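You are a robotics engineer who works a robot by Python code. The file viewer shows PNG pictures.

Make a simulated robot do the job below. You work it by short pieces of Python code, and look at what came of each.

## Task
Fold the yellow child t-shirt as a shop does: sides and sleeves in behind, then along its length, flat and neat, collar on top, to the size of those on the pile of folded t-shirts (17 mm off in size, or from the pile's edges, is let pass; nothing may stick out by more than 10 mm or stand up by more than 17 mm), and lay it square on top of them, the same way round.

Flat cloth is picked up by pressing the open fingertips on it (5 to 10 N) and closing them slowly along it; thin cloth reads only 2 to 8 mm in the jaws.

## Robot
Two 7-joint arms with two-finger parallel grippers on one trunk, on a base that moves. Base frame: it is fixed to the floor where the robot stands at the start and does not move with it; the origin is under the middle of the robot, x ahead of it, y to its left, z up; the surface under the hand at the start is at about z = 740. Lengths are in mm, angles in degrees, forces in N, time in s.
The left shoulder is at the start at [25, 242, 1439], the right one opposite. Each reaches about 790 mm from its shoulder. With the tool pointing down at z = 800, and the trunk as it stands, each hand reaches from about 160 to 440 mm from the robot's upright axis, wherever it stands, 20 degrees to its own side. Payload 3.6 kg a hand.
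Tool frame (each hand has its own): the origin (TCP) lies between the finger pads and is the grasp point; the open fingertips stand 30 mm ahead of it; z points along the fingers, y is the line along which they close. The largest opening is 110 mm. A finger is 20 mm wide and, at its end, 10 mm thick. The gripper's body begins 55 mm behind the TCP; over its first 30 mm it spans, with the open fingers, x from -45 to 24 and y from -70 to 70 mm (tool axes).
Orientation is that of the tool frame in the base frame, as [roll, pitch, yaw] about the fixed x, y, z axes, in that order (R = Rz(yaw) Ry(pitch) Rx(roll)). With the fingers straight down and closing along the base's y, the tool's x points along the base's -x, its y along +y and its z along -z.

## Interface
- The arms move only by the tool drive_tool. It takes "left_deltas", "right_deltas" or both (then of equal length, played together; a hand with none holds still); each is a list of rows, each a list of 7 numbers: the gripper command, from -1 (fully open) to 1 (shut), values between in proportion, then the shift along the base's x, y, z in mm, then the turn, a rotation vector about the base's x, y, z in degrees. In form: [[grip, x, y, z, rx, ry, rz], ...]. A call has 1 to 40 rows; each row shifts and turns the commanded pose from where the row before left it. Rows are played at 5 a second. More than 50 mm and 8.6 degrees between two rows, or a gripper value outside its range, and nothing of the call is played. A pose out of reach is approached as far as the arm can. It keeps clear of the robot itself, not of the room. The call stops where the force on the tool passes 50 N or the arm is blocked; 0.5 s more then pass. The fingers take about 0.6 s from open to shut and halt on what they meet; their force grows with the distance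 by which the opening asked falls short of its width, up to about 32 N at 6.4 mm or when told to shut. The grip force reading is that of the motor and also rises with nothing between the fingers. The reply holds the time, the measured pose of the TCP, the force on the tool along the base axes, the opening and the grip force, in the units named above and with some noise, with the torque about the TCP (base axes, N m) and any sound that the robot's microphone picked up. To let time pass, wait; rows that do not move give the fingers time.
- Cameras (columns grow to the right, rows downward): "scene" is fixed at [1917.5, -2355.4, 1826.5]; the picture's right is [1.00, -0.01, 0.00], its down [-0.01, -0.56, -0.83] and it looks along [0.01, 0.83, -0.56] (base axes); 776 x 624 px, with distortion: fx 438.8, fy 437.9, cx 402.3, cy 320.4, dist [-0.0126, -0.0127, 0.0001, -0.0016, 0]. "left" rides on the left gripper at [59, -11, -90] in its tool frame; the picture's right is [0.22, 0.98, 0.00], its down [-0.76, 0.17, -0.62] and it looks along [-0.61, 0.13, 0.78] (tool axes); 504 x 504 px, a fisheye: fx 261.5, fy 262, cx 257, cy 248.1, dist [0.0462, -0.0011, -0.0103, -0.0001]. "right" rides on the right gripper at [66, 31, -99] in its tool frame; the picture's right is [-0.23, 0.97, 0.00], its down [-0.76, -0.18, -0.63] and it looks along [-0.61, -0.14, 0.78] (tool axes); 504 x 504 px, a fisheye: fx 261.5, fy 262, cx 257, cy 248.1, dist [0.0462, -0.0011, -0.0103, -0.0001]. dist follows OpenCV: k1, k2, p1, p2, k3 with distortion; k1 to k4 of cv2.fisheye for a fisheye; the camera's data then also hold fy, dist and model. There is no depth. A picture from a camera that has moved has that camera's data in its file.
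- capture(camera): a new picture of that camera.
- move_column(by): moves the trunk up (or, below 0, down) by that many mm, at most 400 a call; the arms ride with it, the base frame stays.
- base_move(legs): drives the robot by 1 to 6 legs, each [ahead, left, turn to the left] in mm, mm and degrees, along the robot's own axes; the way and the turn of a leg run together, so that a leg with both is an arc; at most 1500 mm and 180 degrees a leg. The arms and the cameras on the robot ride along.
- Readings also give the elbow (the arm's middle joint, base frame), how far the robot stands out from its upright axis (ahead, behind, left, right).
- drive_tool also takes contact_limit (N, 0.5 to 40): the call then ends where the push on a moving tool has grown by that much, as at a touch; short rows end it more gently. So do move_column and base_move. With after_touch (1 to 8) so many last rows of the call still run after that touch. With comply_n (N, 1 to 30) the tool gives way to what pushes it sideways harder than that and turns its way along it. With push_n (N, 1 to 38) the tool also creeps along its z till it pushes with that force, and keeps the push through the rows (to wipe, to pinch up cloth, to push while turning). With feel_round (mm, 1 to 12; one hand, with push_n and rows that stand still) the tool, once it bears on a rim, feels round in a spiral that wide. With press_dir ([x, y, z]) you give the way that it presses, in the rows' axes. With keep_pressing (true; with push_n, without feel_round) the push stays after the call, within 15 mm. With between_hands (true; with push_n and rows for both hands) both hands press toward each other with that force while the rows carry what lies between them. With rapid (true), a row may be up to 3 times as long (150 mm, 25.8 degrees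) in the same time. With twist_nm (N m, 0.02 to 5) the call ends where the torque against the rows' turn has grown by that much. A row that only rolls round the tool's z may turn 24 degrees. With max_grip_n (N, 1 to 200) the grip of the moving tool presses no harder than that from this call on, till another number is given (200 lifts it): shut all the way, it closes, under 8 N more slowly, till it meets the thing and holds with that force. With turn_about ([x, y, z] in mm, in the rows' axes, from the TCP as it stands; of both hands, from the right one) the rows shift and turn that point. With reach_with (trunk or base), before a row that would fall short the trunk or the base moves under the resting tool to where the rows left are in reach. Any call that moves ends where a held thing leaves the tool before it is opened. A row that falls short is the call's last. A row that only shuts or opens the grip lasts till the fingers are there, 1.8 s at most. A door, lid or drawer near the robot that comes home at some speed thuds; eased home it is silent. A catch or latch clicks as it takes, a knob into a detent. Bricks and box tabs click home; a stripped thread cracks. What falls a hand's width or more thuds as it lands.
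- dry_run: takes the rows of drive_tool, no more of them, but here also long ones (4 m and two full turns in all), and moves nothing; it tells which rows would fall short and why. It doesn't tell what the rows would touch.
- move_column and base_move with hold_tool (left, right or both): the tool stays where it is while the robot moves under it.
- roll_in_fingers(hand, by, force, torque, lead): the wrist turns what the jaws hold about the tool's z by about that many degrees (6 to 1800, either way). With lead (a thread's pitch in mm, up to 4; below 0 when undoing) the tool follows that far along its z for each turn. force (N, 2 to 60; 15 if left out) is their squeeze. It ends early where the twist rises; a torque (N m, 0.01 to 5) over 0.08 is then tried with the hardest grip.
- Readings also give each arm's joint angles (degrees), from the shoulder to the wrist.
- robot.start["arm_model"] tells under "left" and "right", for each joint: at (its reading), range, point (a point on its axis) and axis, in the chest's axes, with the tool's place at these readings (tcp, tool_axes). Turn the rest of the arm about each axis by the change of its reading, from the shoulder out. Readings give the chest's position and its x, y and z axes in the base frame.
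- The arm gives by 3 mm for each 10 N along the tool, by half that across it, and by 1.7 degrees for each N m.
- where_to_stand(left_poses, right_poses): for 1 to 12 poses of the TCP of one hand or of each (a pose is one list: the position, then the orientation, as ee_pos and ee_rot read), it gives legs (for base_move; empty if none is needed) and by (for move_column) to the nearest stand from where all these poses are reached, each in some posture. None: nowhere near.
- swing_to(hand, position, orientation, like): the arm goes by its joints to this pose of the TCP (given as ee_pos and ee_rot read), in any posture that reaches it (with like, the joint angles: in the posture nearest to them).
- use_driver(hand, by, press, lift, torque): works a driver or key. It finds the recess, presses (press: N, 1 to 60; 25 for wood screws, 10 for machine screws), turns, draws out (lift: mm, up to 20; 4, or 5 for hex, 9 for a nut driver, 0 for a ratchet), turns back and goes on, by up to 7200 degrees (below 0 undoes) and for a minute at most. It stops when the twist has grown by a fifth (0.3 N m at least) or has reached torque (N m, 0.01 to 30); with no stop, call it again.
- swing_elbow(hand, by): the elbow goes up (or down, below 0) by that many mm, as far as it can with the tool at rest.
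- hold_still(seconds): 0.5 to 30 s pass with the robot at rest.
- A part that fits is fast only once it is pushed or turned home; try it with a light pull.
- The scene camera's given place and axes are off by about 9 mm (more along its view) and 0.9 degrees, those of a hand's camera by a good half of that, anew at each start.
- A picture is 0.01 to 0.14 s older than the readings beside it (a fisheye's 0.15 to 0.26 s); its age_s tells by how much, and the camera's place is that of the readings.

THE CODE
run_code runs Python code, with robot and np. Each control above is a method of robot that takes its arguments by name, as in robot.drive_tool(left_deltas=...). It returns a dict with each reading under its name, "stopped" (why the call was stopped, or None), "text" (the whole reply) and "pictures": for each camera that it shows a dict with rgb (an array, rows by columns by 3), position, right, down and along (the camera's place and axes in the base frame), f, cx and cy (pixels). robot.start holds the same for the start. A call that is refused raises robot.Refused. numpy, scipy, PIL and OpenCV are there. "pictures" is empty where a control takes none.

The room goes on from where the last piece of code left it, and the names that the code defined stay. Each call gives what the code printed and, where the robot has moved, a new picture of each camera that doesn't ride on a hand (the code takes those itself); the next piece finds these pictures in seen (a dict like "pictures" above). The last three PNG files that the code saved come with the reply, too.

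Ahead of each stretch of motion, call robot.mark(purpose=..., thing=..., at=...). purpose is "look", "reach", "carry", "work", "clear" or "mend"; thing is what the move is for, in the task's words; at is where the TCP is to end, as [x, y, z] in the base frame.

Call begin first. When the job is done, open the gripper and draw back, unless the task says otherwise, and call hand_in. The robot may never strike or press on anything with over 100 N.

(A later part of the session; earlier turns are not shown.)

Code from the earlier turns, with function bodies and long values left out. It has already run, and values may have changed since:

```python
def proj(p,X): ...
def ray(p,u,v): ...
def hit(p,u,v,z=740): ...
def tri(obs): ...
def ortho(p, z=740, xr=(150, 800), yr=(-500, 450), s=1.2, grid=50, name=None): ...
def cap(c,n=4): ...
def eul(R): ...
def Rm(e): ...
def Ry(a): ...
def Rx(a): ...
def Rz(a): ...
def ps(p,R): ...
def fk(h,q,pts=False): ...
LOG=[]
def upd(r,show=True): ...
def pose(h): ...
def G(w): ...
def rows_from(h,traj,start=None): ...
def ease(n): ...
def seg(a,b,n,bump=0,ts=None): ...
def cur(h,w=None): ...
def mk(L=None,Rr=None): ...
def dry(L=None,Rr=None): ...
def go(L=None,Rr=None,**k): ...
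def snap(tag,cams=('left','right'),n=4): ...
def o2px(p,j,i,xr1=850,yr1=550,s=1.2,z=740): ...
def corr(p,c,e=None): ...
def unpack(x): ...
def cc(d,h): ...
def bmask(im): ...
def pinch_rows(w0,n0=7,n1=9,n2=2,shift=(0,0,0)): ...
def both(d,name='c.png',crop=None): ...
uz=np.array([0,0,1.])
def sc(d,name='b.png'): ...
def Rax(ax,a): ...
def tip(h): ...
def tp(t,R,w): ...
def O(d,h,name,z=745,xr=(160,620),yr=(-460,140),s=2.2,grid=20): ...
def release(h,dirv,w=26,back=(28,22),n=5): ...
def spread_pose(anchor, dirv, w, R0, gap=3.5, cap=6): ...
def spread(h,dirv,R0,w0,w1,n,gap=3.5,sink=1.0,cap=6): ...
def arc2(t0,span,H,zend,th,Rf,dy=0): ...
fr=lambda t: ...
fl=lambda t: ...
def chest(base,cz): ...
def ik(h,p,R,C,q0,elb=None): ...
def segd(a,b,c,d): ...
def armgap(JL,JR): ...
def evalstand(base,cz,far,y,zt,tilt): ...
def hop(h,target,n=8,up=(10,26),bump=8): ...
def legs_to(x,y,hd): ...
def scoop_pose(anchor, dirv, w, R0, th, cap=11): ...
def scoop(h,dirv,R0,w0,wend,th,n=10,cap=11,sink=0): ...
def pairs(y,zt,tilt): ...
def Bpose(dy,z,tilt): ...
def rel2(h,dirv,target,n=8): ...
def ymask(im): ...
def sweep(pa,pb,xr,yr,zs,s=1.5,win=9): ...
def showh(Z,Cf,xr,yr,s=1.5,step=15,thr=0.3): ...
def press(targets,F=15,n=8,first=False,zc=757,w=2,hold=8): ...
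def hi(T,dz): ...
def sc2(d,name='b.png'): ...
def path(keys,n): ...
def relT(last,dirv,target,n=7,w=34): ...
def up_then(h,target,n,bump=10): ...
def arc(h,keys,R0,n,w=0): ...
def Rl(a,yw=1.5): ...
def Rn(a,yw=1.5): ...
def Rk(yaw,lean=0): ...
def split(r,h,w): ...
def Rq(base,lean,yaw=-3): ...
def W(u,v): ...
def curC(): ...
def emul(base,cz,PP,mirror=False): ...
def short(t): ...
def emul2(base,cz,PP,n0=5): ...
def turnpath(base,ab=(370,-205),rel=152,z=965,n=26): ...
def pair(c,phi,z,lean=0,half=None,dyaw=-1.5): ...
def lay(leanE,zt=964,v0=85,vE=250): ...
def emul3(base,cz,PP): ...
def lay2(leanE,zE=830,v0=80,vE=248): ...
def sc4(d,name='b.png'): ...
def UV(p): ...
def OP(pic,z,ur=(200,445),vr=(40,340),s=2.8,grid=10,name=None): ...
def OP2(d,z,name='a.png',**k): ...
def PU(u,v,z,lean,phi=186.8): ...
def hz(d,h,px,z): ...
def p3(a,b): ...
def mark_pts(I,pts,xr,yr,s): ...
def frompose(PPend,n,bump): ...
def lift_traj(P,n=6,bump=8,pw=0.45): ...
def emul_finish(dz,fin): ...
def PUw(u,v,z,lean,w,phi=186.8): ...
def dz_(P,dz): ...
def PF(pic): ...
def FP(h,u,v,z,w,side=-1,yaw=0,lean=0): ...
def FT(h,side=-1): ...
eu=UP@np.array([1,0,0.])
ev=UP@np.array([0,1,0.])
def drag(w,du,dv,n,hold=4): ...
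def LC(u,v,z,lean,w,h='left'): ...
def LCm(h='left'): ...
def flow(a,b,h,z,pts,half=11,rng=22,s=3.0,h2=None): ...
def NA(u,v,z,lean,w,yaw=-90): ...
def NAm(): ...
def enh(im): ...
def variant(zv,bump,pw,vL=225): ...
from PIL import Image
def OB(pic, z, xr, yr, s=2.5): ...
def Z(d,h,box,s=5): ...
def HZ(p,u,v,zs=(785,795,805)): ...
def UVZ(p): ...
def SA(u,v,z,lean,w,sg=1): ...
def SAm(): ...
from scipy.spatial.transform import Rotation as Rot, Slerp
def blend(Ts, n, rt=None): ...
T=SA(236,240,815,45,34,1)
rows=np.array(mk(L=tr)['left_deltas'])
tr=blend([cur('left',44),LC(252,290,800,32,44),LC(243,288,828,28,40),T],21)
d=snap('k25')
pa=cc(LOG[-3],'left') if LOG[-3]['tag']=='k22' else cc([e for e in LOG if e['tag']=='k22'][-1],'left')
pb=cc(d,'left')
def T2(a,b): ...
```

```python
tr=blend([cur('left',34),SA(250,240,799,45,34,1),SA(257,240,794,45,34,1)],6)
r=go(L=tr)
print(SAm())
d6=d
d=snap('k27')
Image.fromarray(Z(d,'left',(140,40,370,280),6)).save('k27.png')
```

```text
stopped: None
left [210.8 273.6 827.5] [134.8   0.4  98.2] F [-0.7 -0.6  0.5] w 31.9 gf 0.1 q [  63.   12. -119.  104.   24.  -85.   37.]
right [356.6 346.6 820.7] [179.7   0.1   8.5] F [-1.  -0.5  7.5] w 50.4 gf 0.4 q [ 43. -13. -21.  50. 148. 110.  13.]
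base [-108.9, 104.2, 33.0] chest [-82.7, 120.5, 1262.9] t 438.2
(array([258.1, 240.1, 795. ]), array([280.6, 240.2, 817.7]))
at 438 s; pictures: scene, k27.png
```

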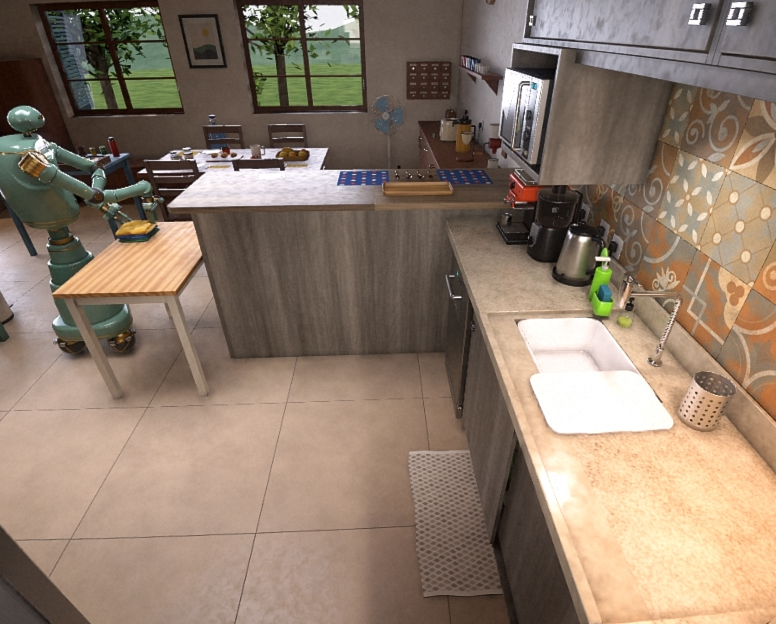

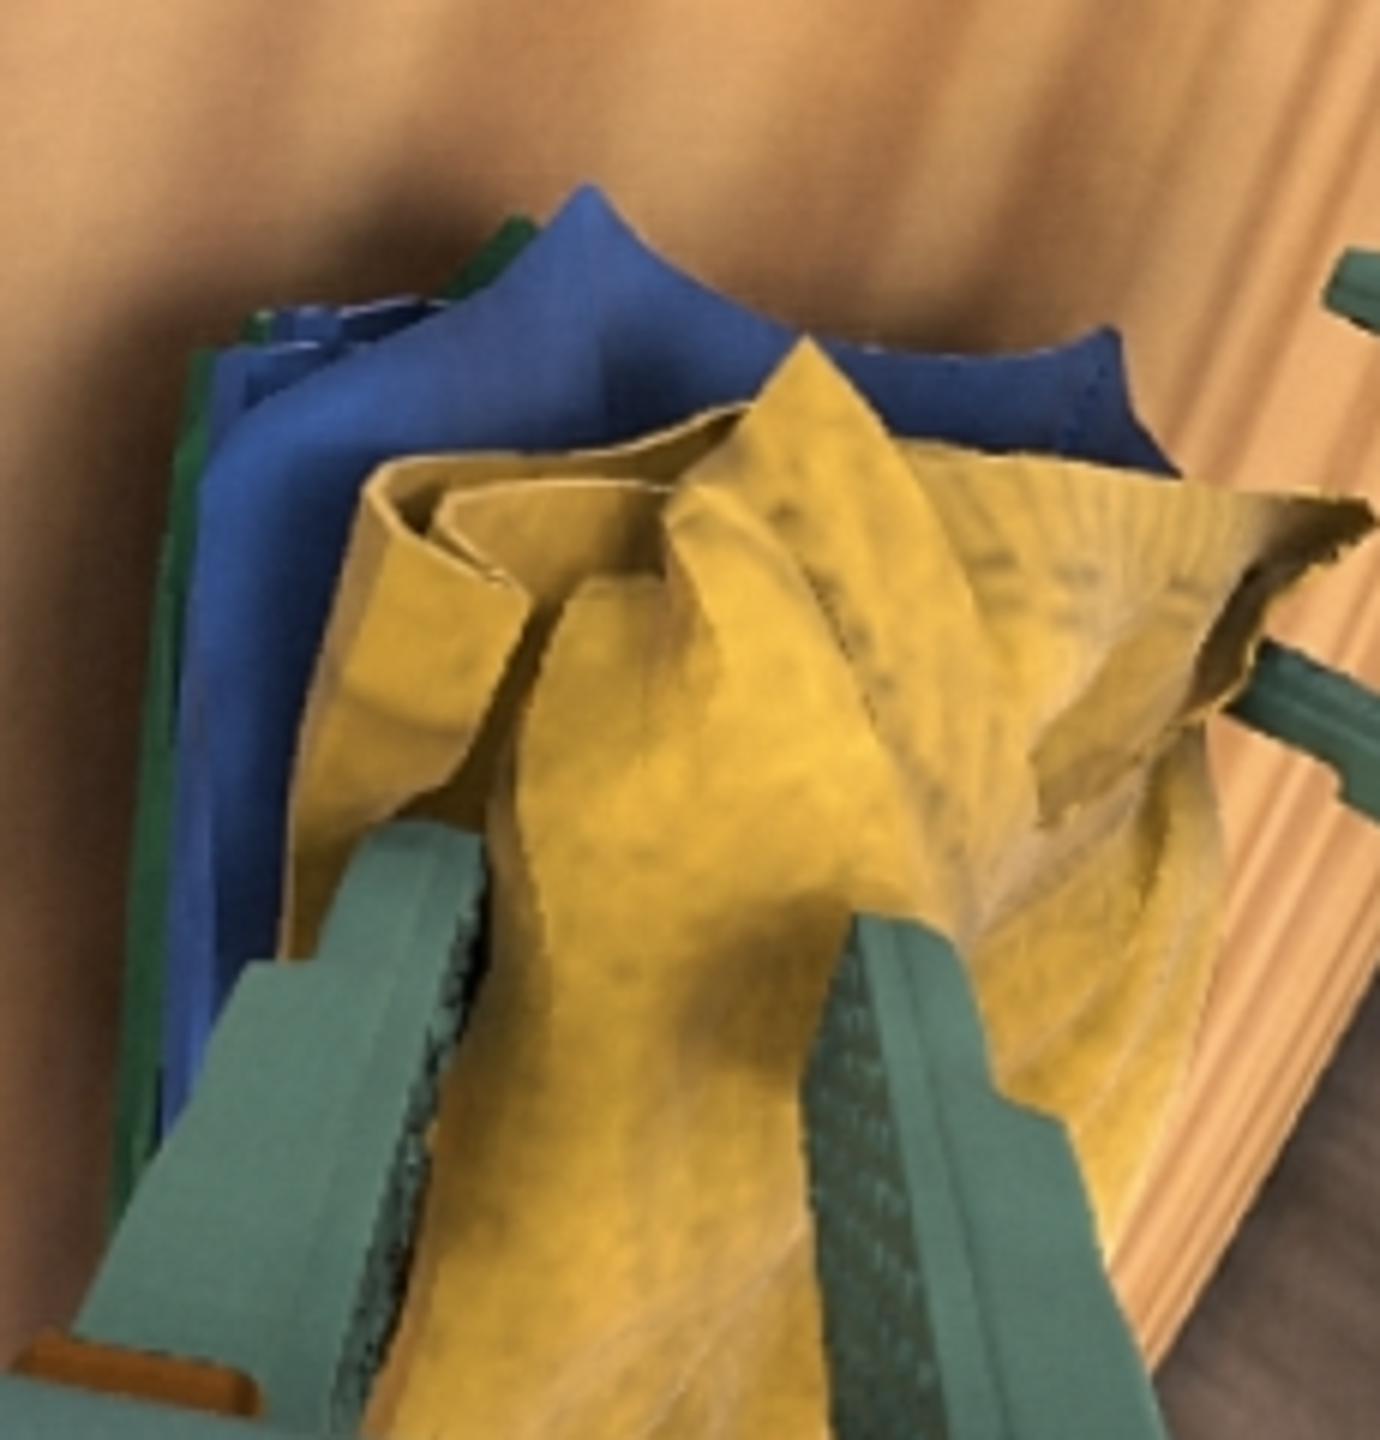

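```python
pb=cc(d,'left'); C=UVZ(pb['position']); print(C)
def onv(p,x,y,v):
    C=UVZ(p['position']); Q=UVZ(hit(p,x,y,760)); t=(v-C[1])/(Q[1]-C[1]); return np.round(C+t*(Q-C),1)
for nm,(x,y) in dict(corner=(368,487),floor=(420,456),floor2=(600,450),crest=(527,595),inner=(440,512),flap=(600,482),shc=(582,578),tip=(808,338),bluetip=(590,183),blueH=(218,352),finger=(478,833)).items():
    x=140+x/6;y=40+y/6
    print(nm,[np.round(UVZ(hit(pb,x,y,z)),0).tolist() for z in (775,786,795,805)])
pb0=cc(d6,'left')
print('before')
for nm,(x,y) in dict(corner=(290,350),crest=(365,372),inner=(410,395),floor2=(600,358),shc=(580,490),bluetip=(573,98),blueH=(222,255)).items():
    x=160+x/7;y=60+y/7
    print(nm,[np.round(UVZ(hit(pb0,x,y,z)),0).tolist() for z in (775,786,795,805)])
for nm,a,b in (('bluetip',(573,98),(590,183)),('blueH',(222,255),(218,352)),('tip',(772,262),(808,338)),('shc',(580,490),(582,578))):
    X=tri([(pb0,160+a[0]/7,60+a[1]/7),(pb,140+b[0]/6,40+b[1]/6)]); print(nm,np.round(UVZ(X[0]),1),X[1])
```

```text
[173.2 306.4 887.4]
corner [[256.0, 276.0, 775.0], [248.0, 279.0, 786.0], [241.0, 281.0, 795.0], [234.0, 284.0, 805.0]]
floor [[261.0, 278.0, 775.0], [252.0, 281.0, 786.0], [246.0, 283.0, 795.0], [238.0, 286.0, 805.0]]
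floor2 [[283.0, 279.0, 775.0], [272.0, 282.0, 786.0], [263.0, 284.0, 795.0], [253.0, 287.0, 805.0]]
crest [[277.0, 265.0, 775.0], [267.0, 269.0, 786.0], [258.0, 272.0, 795.0], [249.0, 276.0, 805.0]]
inner [[264.0, 273.0, 775.0], [256.0, 276.0, 786.0], [248.0, 279.0, 795.0], [240.0, 282.0, 805.0]]
flap [[284.0, 276.0, 775.0], [273.0, 279.0, 786.0], [264.0, 282.0, 795.0], [254.0, 284.0, 805.0]]
shc [[284.0, 266.0, 775.0], [273.0, 270.0, 786.0], [264.0, 273.0, 795.0], [254.0, 277.0, 805.0]]
tip [[309.0, 293.0, 775.0], [295.0, 294.0, 786.0], [284.0, 296.0, 795.0], [272.0, 297.0, 805.0]]
bluetip [[274.0, 304.0, 775.0], [264.0, 305.0, 786.0], [256.0, 305.0, 795.0], [247.0, 305.0, 805.0]]
blueH [[240.0, 287.0, 775.0], [233.0, 289.0, 786.0], [228.0, 291.0, 795.0], [222.0, 292.0, 805.0]]
finger [[276.0, 239.0, 775.0], [266.0, 245.0, 786.0], [258.0, 251.0, 795.0], [249.0, 257.0, 805.0]]
before
corner [[246.0, 278.0, 775.0], [238.0, 281.0, 786.0], [232.0, 283.0, 795.0], [224.0, 285.0, 805.0]]
crest [[255.0, 277.0, 775.0], [246.0, 279.0, 786.0], [239.0, 281.0, 795.0], [231.0, 283.0, 805.0]]
inner [[260.0, 275.0, 775.0], [251.0, 277.0, 786.0], [244.0, 279.0, 795.0], [235.0, 282.0, 805.0]]
floor2 [[283.0, 279.0, 775.0], [272.0, 281.0, 786.0], [263.0, 283.0, 795.0], [253.0, 285.0, 805.0]]
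shc [[285.0, 265.0, 775.0], [274.0, 268.0, 786.0], [264.0, 271.0, 795.0], [254.0, 274.0, 805.0]]
bluetip [[272.0, 304.0, 775.0], [262.0, 304.0, 786.0], [254.0, 304.0, 795.0], [245.0, 304.0, 805.0]]
blueH [[238.0, 287.0, 775.0], [230.0, 288.0, 786.0], [224.0, 290.0, 795.0], [218.0, 291.0, 805.0]]
bluetip [343.  303.  698.2] [array([ 0. , -0.2]), array([-0. ,  0.2])]
blueH [254.6 282.8 749.5] [array([0., 0.]), array([-0., -0.])]
tip [222.7 300.3 846. ] [array([ 1.6, -3.1]), array([-2.4,  4.7])]
shc [293.4 262.6 765.8] [array([-0.4, -0.3]), array([0.5, 0.3])]
at 438 s; pictures: none, as the robot has not moved
```

```python
tr=seg(cur('left',32),SA(267,241,793.5,40,32,1),5)
r=go(L=tr)
print(SAm())
d7=d
d=snap('k28')
Image.fromarray(Z(d,'left',(140,40,370,280),6)).save('k28.png')
```

```text
stopped: None
left [222.1 275.8 826.3] [139.9  -0.3  98.2] F [-0.5 -0.4  0.6] w 31.9 gf 0.2 q [  65.   10. -118.  102.   32.  -82.   32.]
right [356.8 346.5 820.7] [179.7   0.1   8.5] F [-1.1 -0.5  8. ] w 50.4 gf 0.4 q [ 43. -13. -21.  50. 148. 110.  13.]
base [-108.9, 104.2, 33.0] chest [-82.5, 120.5, 1262.9] t 439.3
(array([266.7, 241. , 793.1]), array([291.1, 240.9, 813.6]))
at 439 s; pictures: scene, k28.png
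```

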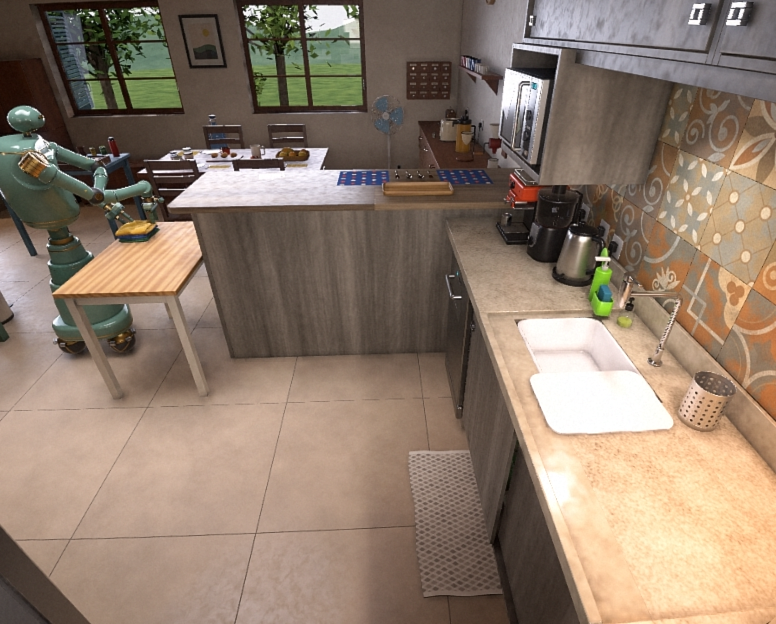

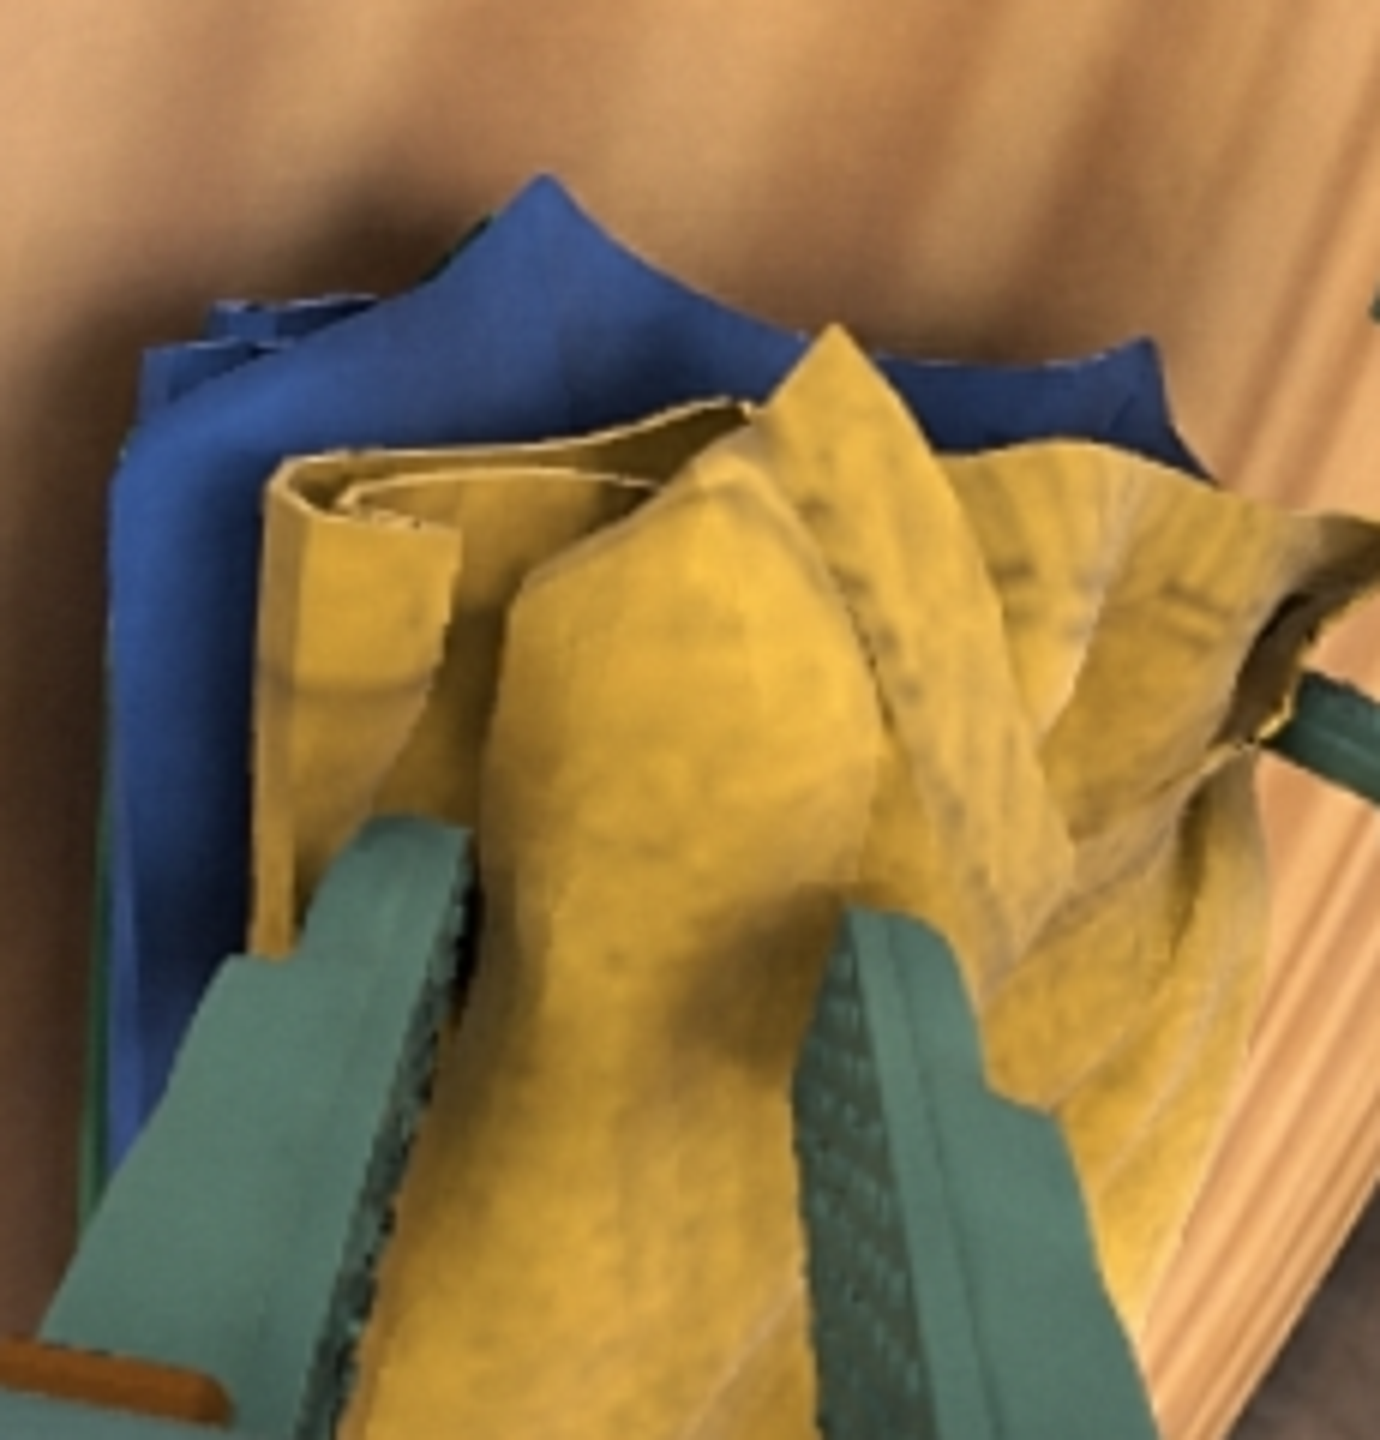

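```python
robot.mark(purpose='reach',thing='yellow t-shirt: near edge of the top half',at=[float(x) for x in SA(267,241,792,26,3,1)[0]])
tr=[SA(267,241,793-1.2*k/3,40-14*k/3,32+k,1) for k in (1,2,3)]+[SA(267,241,791.8,26,w,1) for w in (31,26,21,16,12)]
r=go(L=tr)
print(SAm())
d=snap('k29')
Image.fromarray(Z(d,'left',(140,40,370,280),6)).save('k29.png')
```

```text
stopped: None
left [222.6 276.3 821.7] [154.    0.   98.3] F [ 0.8 -0.2  1.6] w 11.8 gf 1.9 q [  70.    8. -116.   98.   52.  -76.   21.]
right [356.8 346.5 820.7] [179.7   0.1   8.5] F [-1.3 -0.2  8.1] w 50.4 gf 0.1 q [ 43. -12. -21.  50. 148. 110.  13.]
base [-108.9, 104.2, 33.0] chest [-82.5, 120.4, 1262.9] t 441.2
(array([268. , 241.3, 792.1]), array([278.6, 241.3, 797.3]))
at 441 s; pictures: scene, k29.png
```

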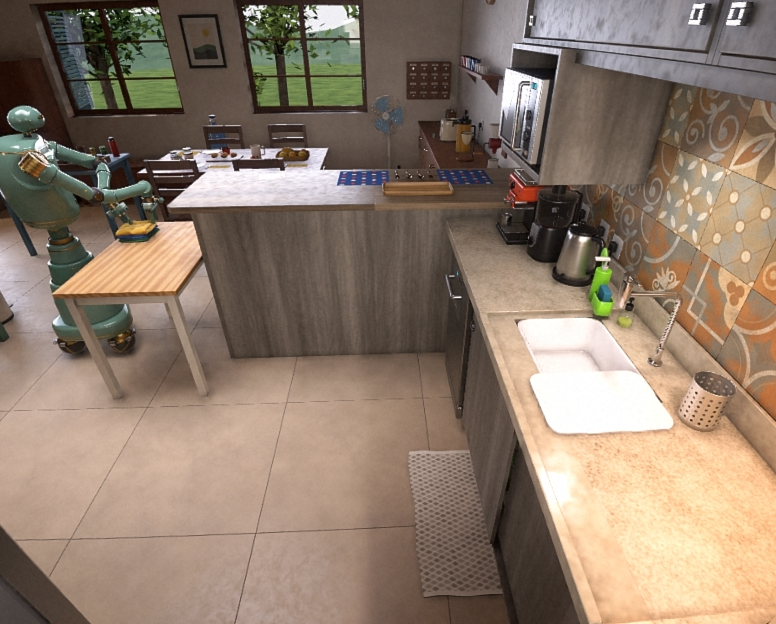

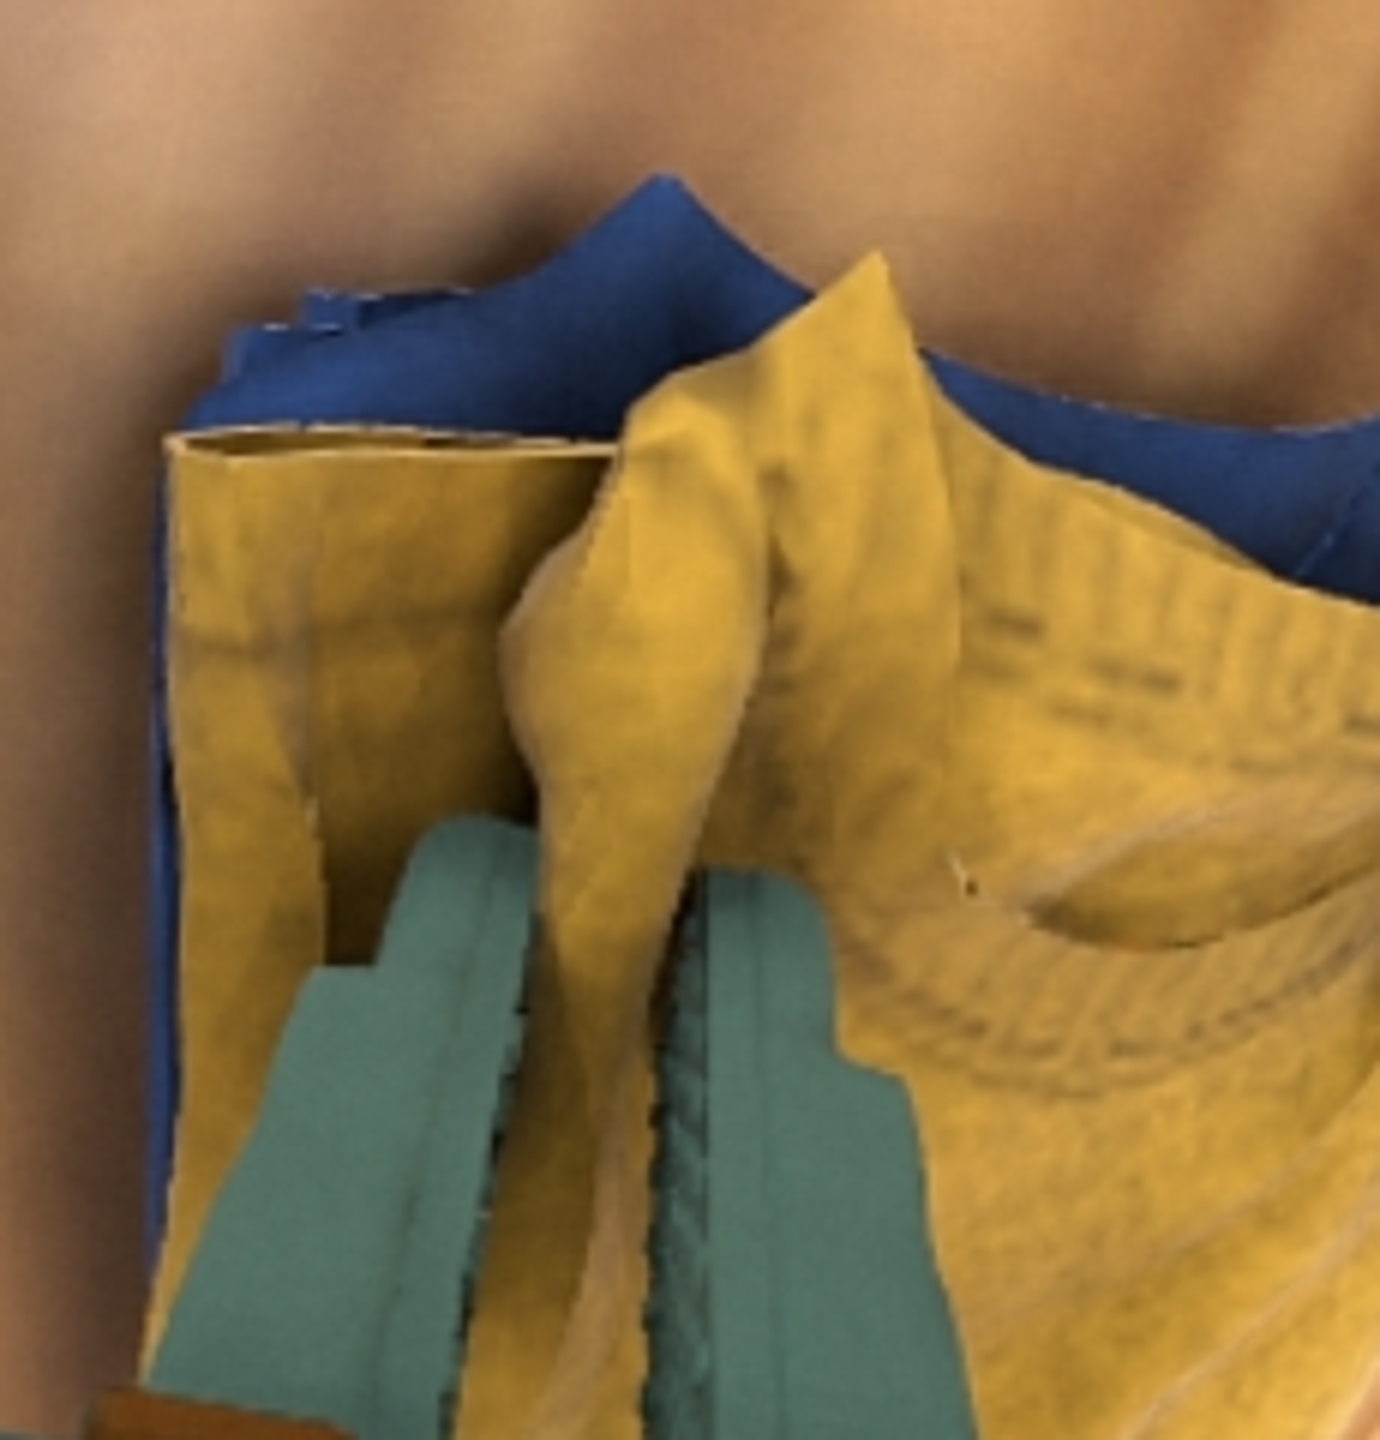

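```python
pb=cc(d,'left'); print(UVZ(pb['position']))
for nm,(x,y) in dict(corner=(168,437),kink=(232,460),floor=(330,428),bend=(320,520),flapE=(600,453),edge240=(182,900),edge200=(150,1350),shc=(503,645),tip=(878,252),bluetip=(663,175),blueH=(237,332),blueedge=(150,800)).items():
    x=140+x/6;y=40+y/6
    print(nm,[np.round(UVZ(hit(pb,x,y,z)),0).tolist() for z in (775,786,795,805)])
Image.fromarray(np.hstack([d['left']['rgb'],d['right']['rgb']]).astype(np.uint8)).resize((2016,1008),Image.BICUBIC).save('k30.png')
sc4(snap('k30',('scene',),6),'k31.png')
```

```text
[215.9 302.3 899.2]
corner [[238.0, 278.0, 775.0], [236.0, 280.0, 786.0], [234.0, 282.0, 795.0], [232.0, 284.0, 805.0]]
kink [[243.0, 276.0, 775.0], [240.0, 278.0, 786.0], [238.0, 280.0, 795.0], [236.0, 282.0, 805.0]]
floor [[250.0, 279.0, 775.0], [247.0, 281.0, 786.0], [245.0, 283.0, 795.0], [242.0, 285.0, 805.0]]
bend [[250.0, 272.0, 775.0], [248.0, 274.0, 786.0], [245.0, 276.0, 795.0], [242.0, 279.0, 805.0]]
flapE [[274.0, 279.0, 775.0], [269.0, 281.0, 786.0], [264.0, 283.0, 795.0], [260.0, 285.0, 805.0]]
edge240 [[242.0, 237.0, 775.0], [240.0, 243.0, 786.0], [238.0, 248.0, 795.0], [236.0, 253.0, 805.0]]
edge200 [[240.0, 184.0, 775.0], [238.0, 194.0, 786.0], [236.0, 203.0, 795.0], [234.0, 212.0, 805.0]]
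shc [[268.0, 261.0, 775.0], [264.0, 265.0, 786.0], [260.0, 268.0, 795.0], [256.0, 271.0, 805.0]]
tip [[295.0, 301.0, 775.0], [288.0, 301.0, 786.0], [282.0, 301.0, 795.0], [276.0, 301.0, 805.0]]
bluetip [[274.0, 303.0, 775.0], [269.0, 303.0, 786.0], [264.0, 303.0, 795.0], [260.0, 303.0, 805.0]]
blueH [[242.0, 286.0, 775.0], [240.0, 288.0, 786.0], [238.0, 289.0, 795.0], [236.0, 290.0, 805.0]]
blueedge [[238.0, 247.0, 775.0], [236.0, 252.0, 786.0], [235.0, 256.0, 795.0], [233.0, 260.0, 805.0]]
at 441 s; pictures: k31.png
```

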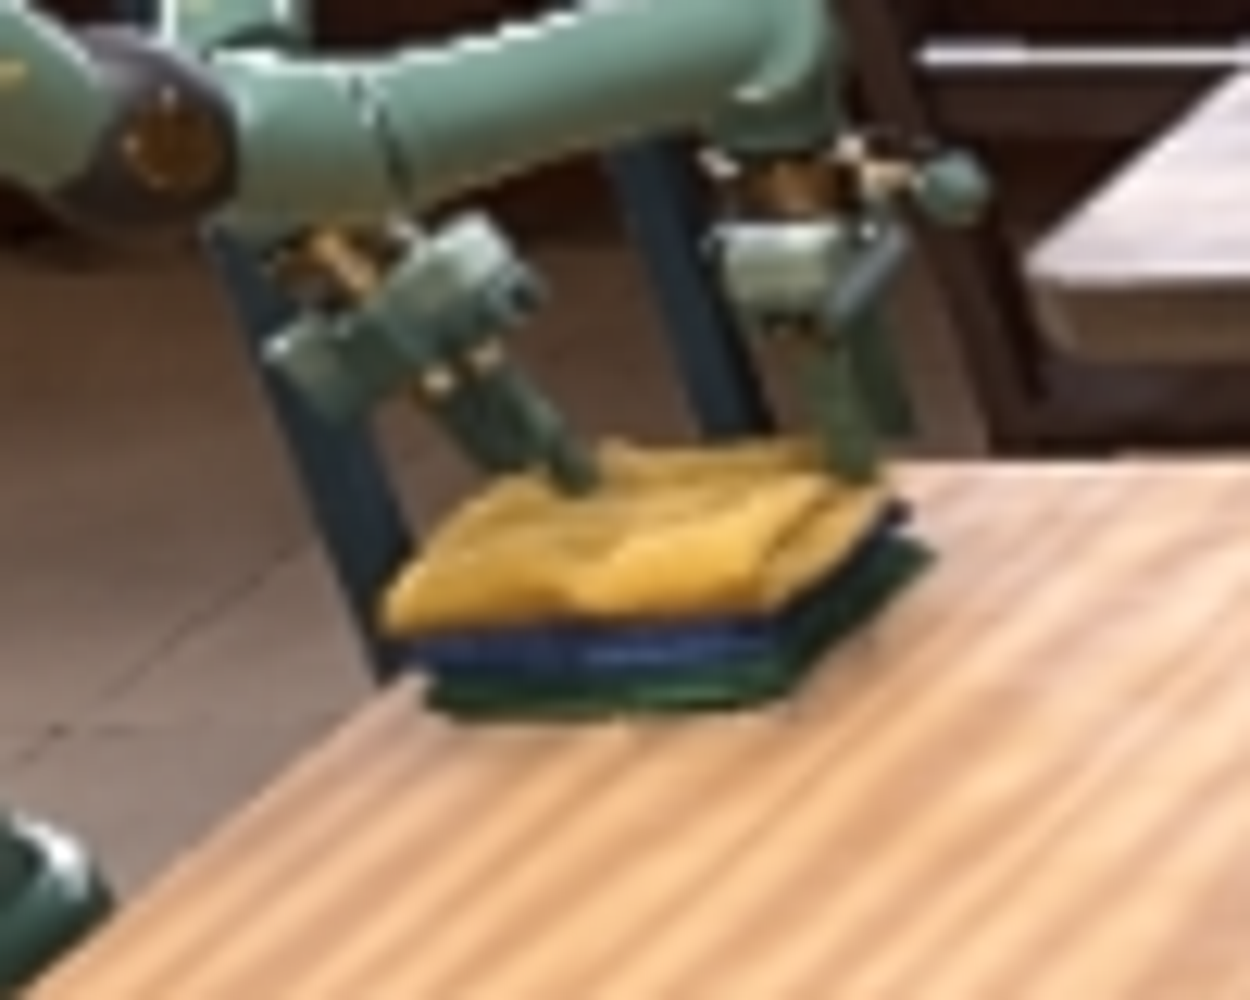

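View /workdir/runs/start0/k30.png

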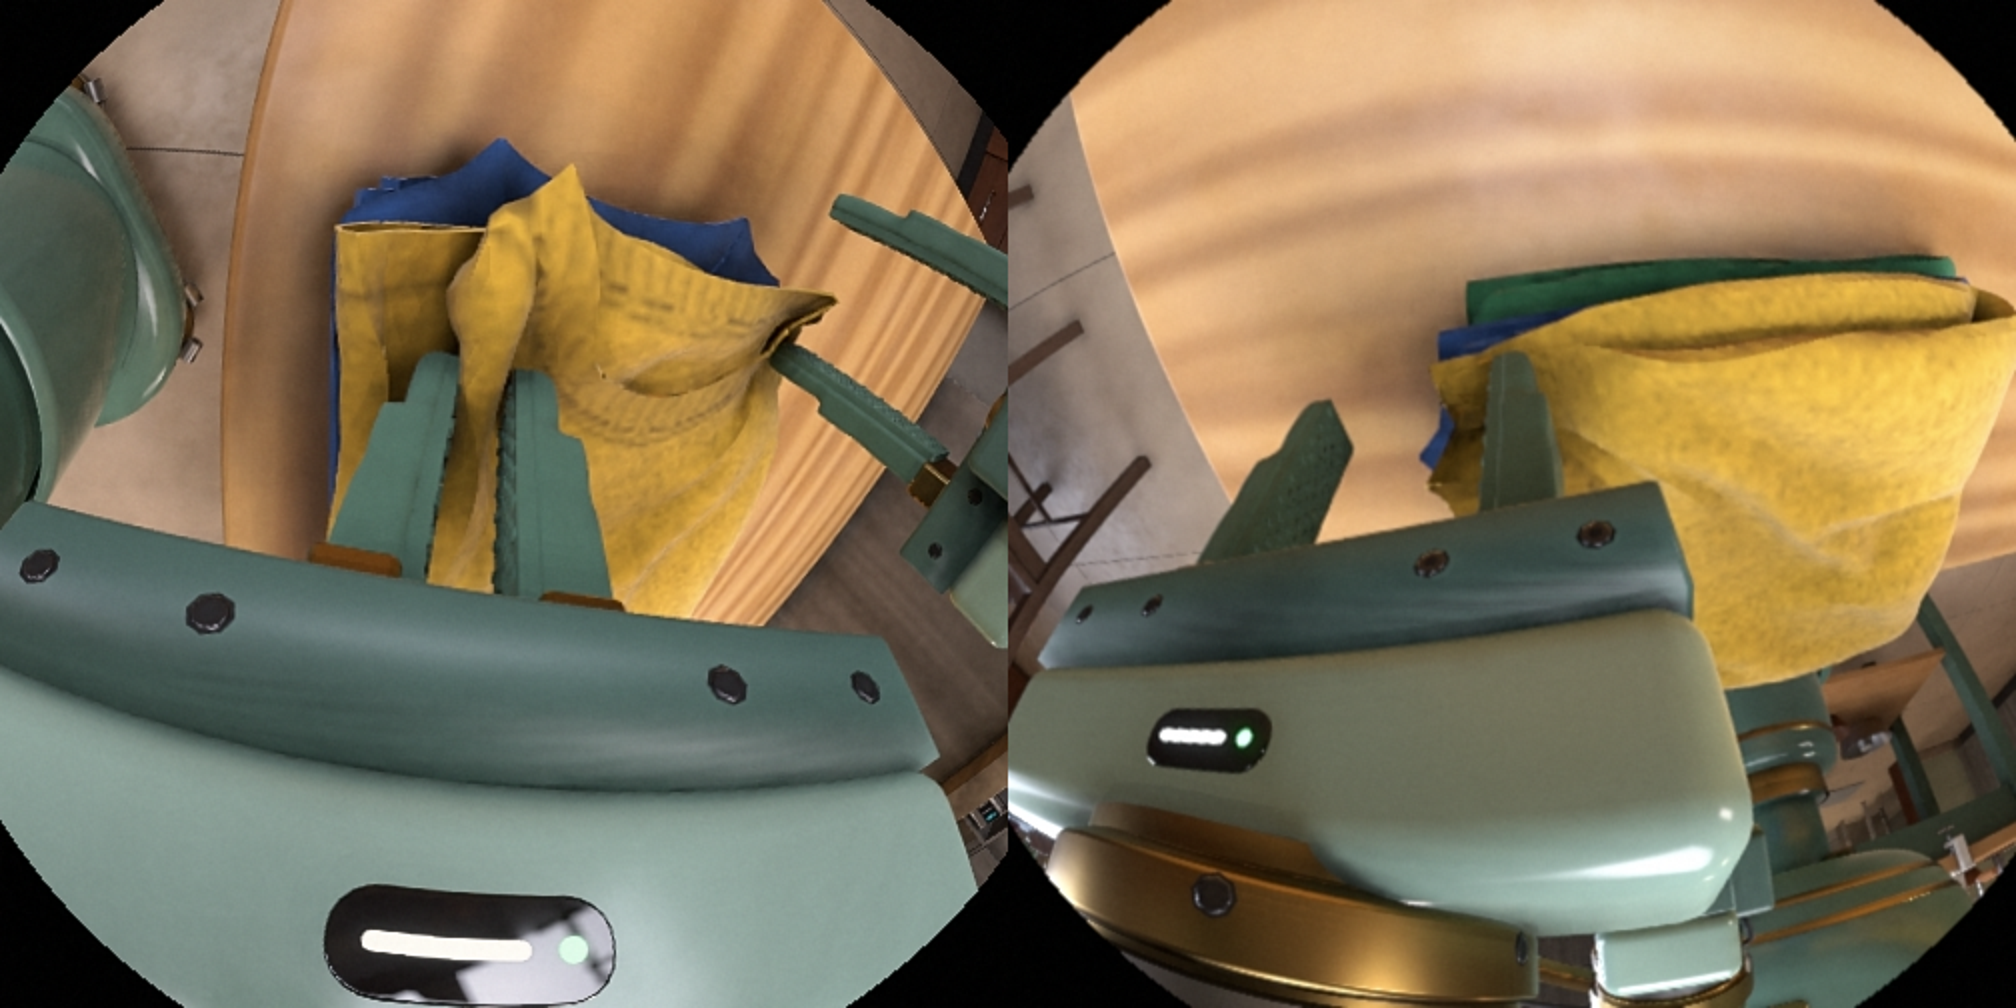

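```python
TL=SA(243,245,808,44,10.5,1)
trL=blend([cur('left',11),SA(264,242,802,32,10.5,1),SA(255,244,807,39,10.5,1),TL],11)
p0,R0,_=cur('right',50)
E=np.r_[eu[:2],0]; V=np.r_[ev[:2],0]
trR=[(p0+(-4*E+1.5*V)*min(1,(k+1)/6)-0.8*uz,R0,50) for k in range(11)]
print(short(robot.dry_run(**mk(L=trL,Rr=trR))['text']))
robot.mark(purpose='work',thing='yellow t-shirt: draw the top half flat toward the near side',at=[float(x) for x in TL[0]])
r=go(L=trL,Rr=trR)
print(SAm(),FT('right'))
d=snap('k32')
Image.fromarray(Z(d,'left',(140,40,370,280),6)).save('k32.png')
```

```text
OK
stopped: None
left [187.8 275.2 833.2] [136.5   0.   98.1] F [-0.3 -0.4  0.3] w 10.6 gf 0.1 q [  63.   14. -120.  109.   26.  -89.   38.]
right [355.  347.  820.7] [179.6  -0.3   8.8] F [ 3.2 -0.9  9.9] w 50.7 gf 0.1 q [ 43. -13. -21.  51. 147. 110.  13.]
base [-108.9, 104.2, 33.0] chest [-82.4, 120.4, 1263.2] t 443.7
(array([242.4, 245.1, 807.8]), array([250.1, 245.1, 815.1])) [401.8 261.6 790.9]
at 444 s; pictures: scene, k32.png
```

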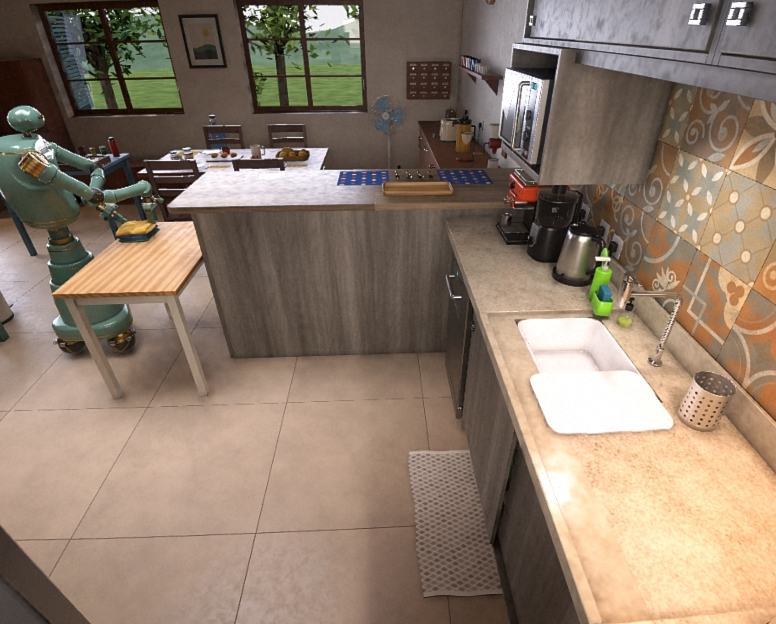

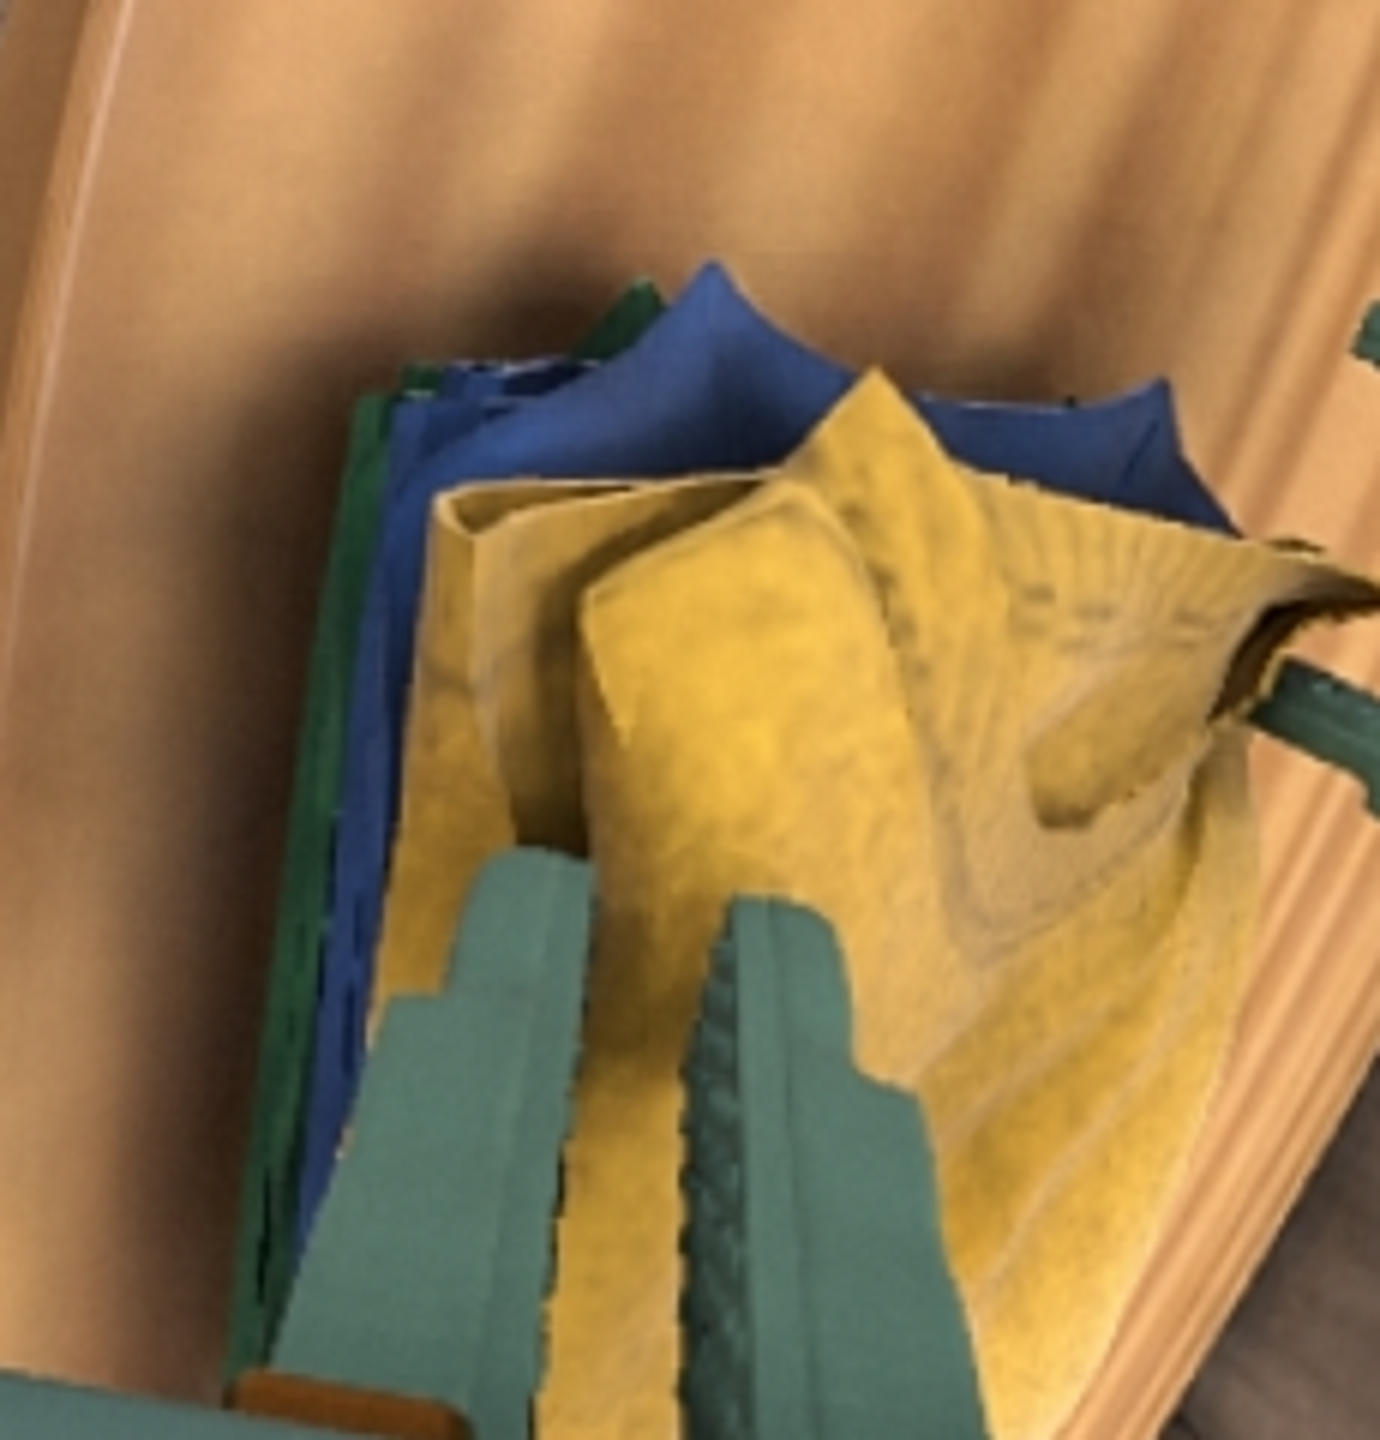

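```python
pb=cc(d,'left'); print(UVZ(pb['position']))
for nm,(x,y) in dict(corner=(436,497),kink=(472,535),inner=(515,515),floor=(520,477),shc=(583,595),edge=(590,850),arch=(800,490),arch2=(940,900),tip=(876,368),bluetip=(713,260),blueH=(395,405)).items():
    x=140+x/6;y=40+y/6
    print(nm,[np.round(UVZ(hit(pb,x,y,z)),0).tolist() for z in (775,786,795,805,815)])
pa=cc([e for e in LOG if e['tag']=='k29'][-1],'left')
for nm,a,b in (('bluetip',(663,175),(713,260)),('blueH',(237,332),(395,405)),('corner',(168,437),(436,497)),('kink',(232,460),(472,535))):
    X=tri([(pa,140+a[0]/6,40+a[1]/6),(pb,140+b[0]/6,40+b[1]/6)]); print(nm,np.round(UVZ(X[0]),1),np.round(X[1],1))
```

```text
Traceback (most recent call last):
  File "code221", line 1, in <module>
    pb=cc(d,'left'); print(UVZ(pb['position']))
  File "code11", line 2, in cc
    def cc(d,h): return corr(d[h],CAL[h],E.get((d['tag'],h)))
                                         ^^^^^
AttributeError: 'numpy.ndarray' object has no attribute 'get'
at 444 s; pictures: none, as the robot has not moved
```

```python
E3=np.array(E); V3=np.array(V); E={}
pb=cc(d,'left'); print(UVZ(pb['position']))
for nm,(x,y) in dict(corner=(436,497),kink=(472,535),inner=(515,515),floor=(520,477),shc=(583,595),edge=(590,850),arch=(800,490),arch2=(940,900),tip=(876,368),bluetip=(713,260),blueH=(395,405)).items():
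    x=140+x/6;y=40+y/6
    print(nm,[np.round(UVZ(hit(pb,x,y,z)),0).tolist() for z in (775,786,795,805,815)])
pa=cc([e for e in LOG if e['tag']=='k29'][-1],'left')
for nm,a,b in (('bluetip',(663,175),(713,260)),('blueH',(237,332),(395,405)),('corner',(168,437),(436,497)),('kink',(232,460),(472,535))):
    X=tri([(pa,140+a[0]/6,40+a[1]/6),(pb,140+b[0]/6,40+b[1]/6)]); print(nm,np.round(UVZ(X[0]),1),np.round(X[1],1))
```

```text
[151.7 311.9 896.7]
corner [[243.0, 279.0, 775.0], [235.0, 282.0, 786.0], [228.0, 284.0, 795.0], [221.0, 287.0, 805.0], [213.0, 290.0, 815.0]]
kink [[248.0, 275.0, 775.0], [240.0, 278.0, 786.0], [233.0, 281.0, 795.0], [225.0, 284.0, 805.0], [217.0, 287.0, 815.0]]
inner [[253.0, 277.0, 775.0], [244.0, 280.0, 786.0], [237.0, 283.0, 795.0], [228.0, 286.0, 805.0], [220.0, 289.0, 815.0]]
floor [[253.0, 281.0, 775.0], [244.0, 284.0, 786.0], [236.0, 286.0, 795.0], [228.0, 289.0, 805.0], [220.0, 291.0, 815.0]]
shc [[265.0, 268.0, 775.0], [254.0, 272.0, 786.0], [246.0, 276.0, 795.0], [237.0, 279.0, 805.0], [228.0, 283.0, 815.0]]
edge [[274.0, 237.0, 775.0], [263.0, 243.0, 786.0], [254.0, 249.0, 795.0], [244.0, 255.0, 805.0], [234.0, 261.0, 815.0]]
arch [[295.0, 281.0, 775.0], [282.0, 284.0, 786.0], [271.0, 286.0, 795.0], [259.0, 289.0, 805.0], [248.0, 291.0, 815.0]]
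arch2 [[353.0, 217.0, 775.0], [335.0, 226.0, 786.0], [320.0, 233.0, 795.0], [303.0, 240.0, 805.0], [287.0, 248.0, 815.0]]
tip [[302.0, 297.0, 775.0], [288.0, 298.0, 786.0], [277.0, 299.0, 795.0], [265.0, 300.0, 805.0], [253.0, 302.0, 815.0]]
bluetip [[272.0, 305.0, 775.0], [261.0, 306.0, 786.0], [252.0, 306.0, 795.0], [243.0, 307.0, 805.0], [233.0, 307.0, 815.0]]
blueH [[237.0, 288.0, 775.0], [229.0, 290.0, 786.0], [223.0, 292.0, 795.0], [216.0, 294.0, 805.0], [209.0, 296.0, 815.0]]
bluetip [275.5 304.1 771.6] [[ 0.7 -1.8]
 [-0.5  1.4]]
blueH [244.1 285.4 765. ] [[ 0.3 -1. ]
 [-0.2  0.8]]
corner [236.  280.7 784.9] [[ 0.5 -2.4]
 [-0.3  1.9]]
kink [240.7 278.2 784.9] [[-0.   0. ]
 [ 0.  -0.1]]
at 444 s; pictures: none, as the robot has not moved
```

```python
A_L=FP('left',256,245,872,8,side=0); A_R=FP('right',392,245,868,8,side=0)
B_L=FP('left',254,135,866,8,side=0); B_R=FP('right',394,135,866,8,side=0)
n=20
trL=blend([cur('left',10.5),SA(232,245,825,42,10,1),A_L],n)
c=cur('right',50)
trR=blend([c,(c[0]+35*uz,c[1],50),A_R],12); trR=trR+[trR[-1]]*(n-12)
rows=np.array(mk(L=trL)['left_deltas']); print(np.linalg.norm(rows[:,1:4],axis=1).max(),np.linalg.norm(rows[:,4:],axis=1).max())
print(short(robot.dry_run(**mk(L=trL+seg(A_L,B_L,7),Rr=trR+seg(A_R,B_R,7)))['text']))
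```

```text
9.510042029873823 6.69628095093164
OK
at 444 s; pictures: scene
```

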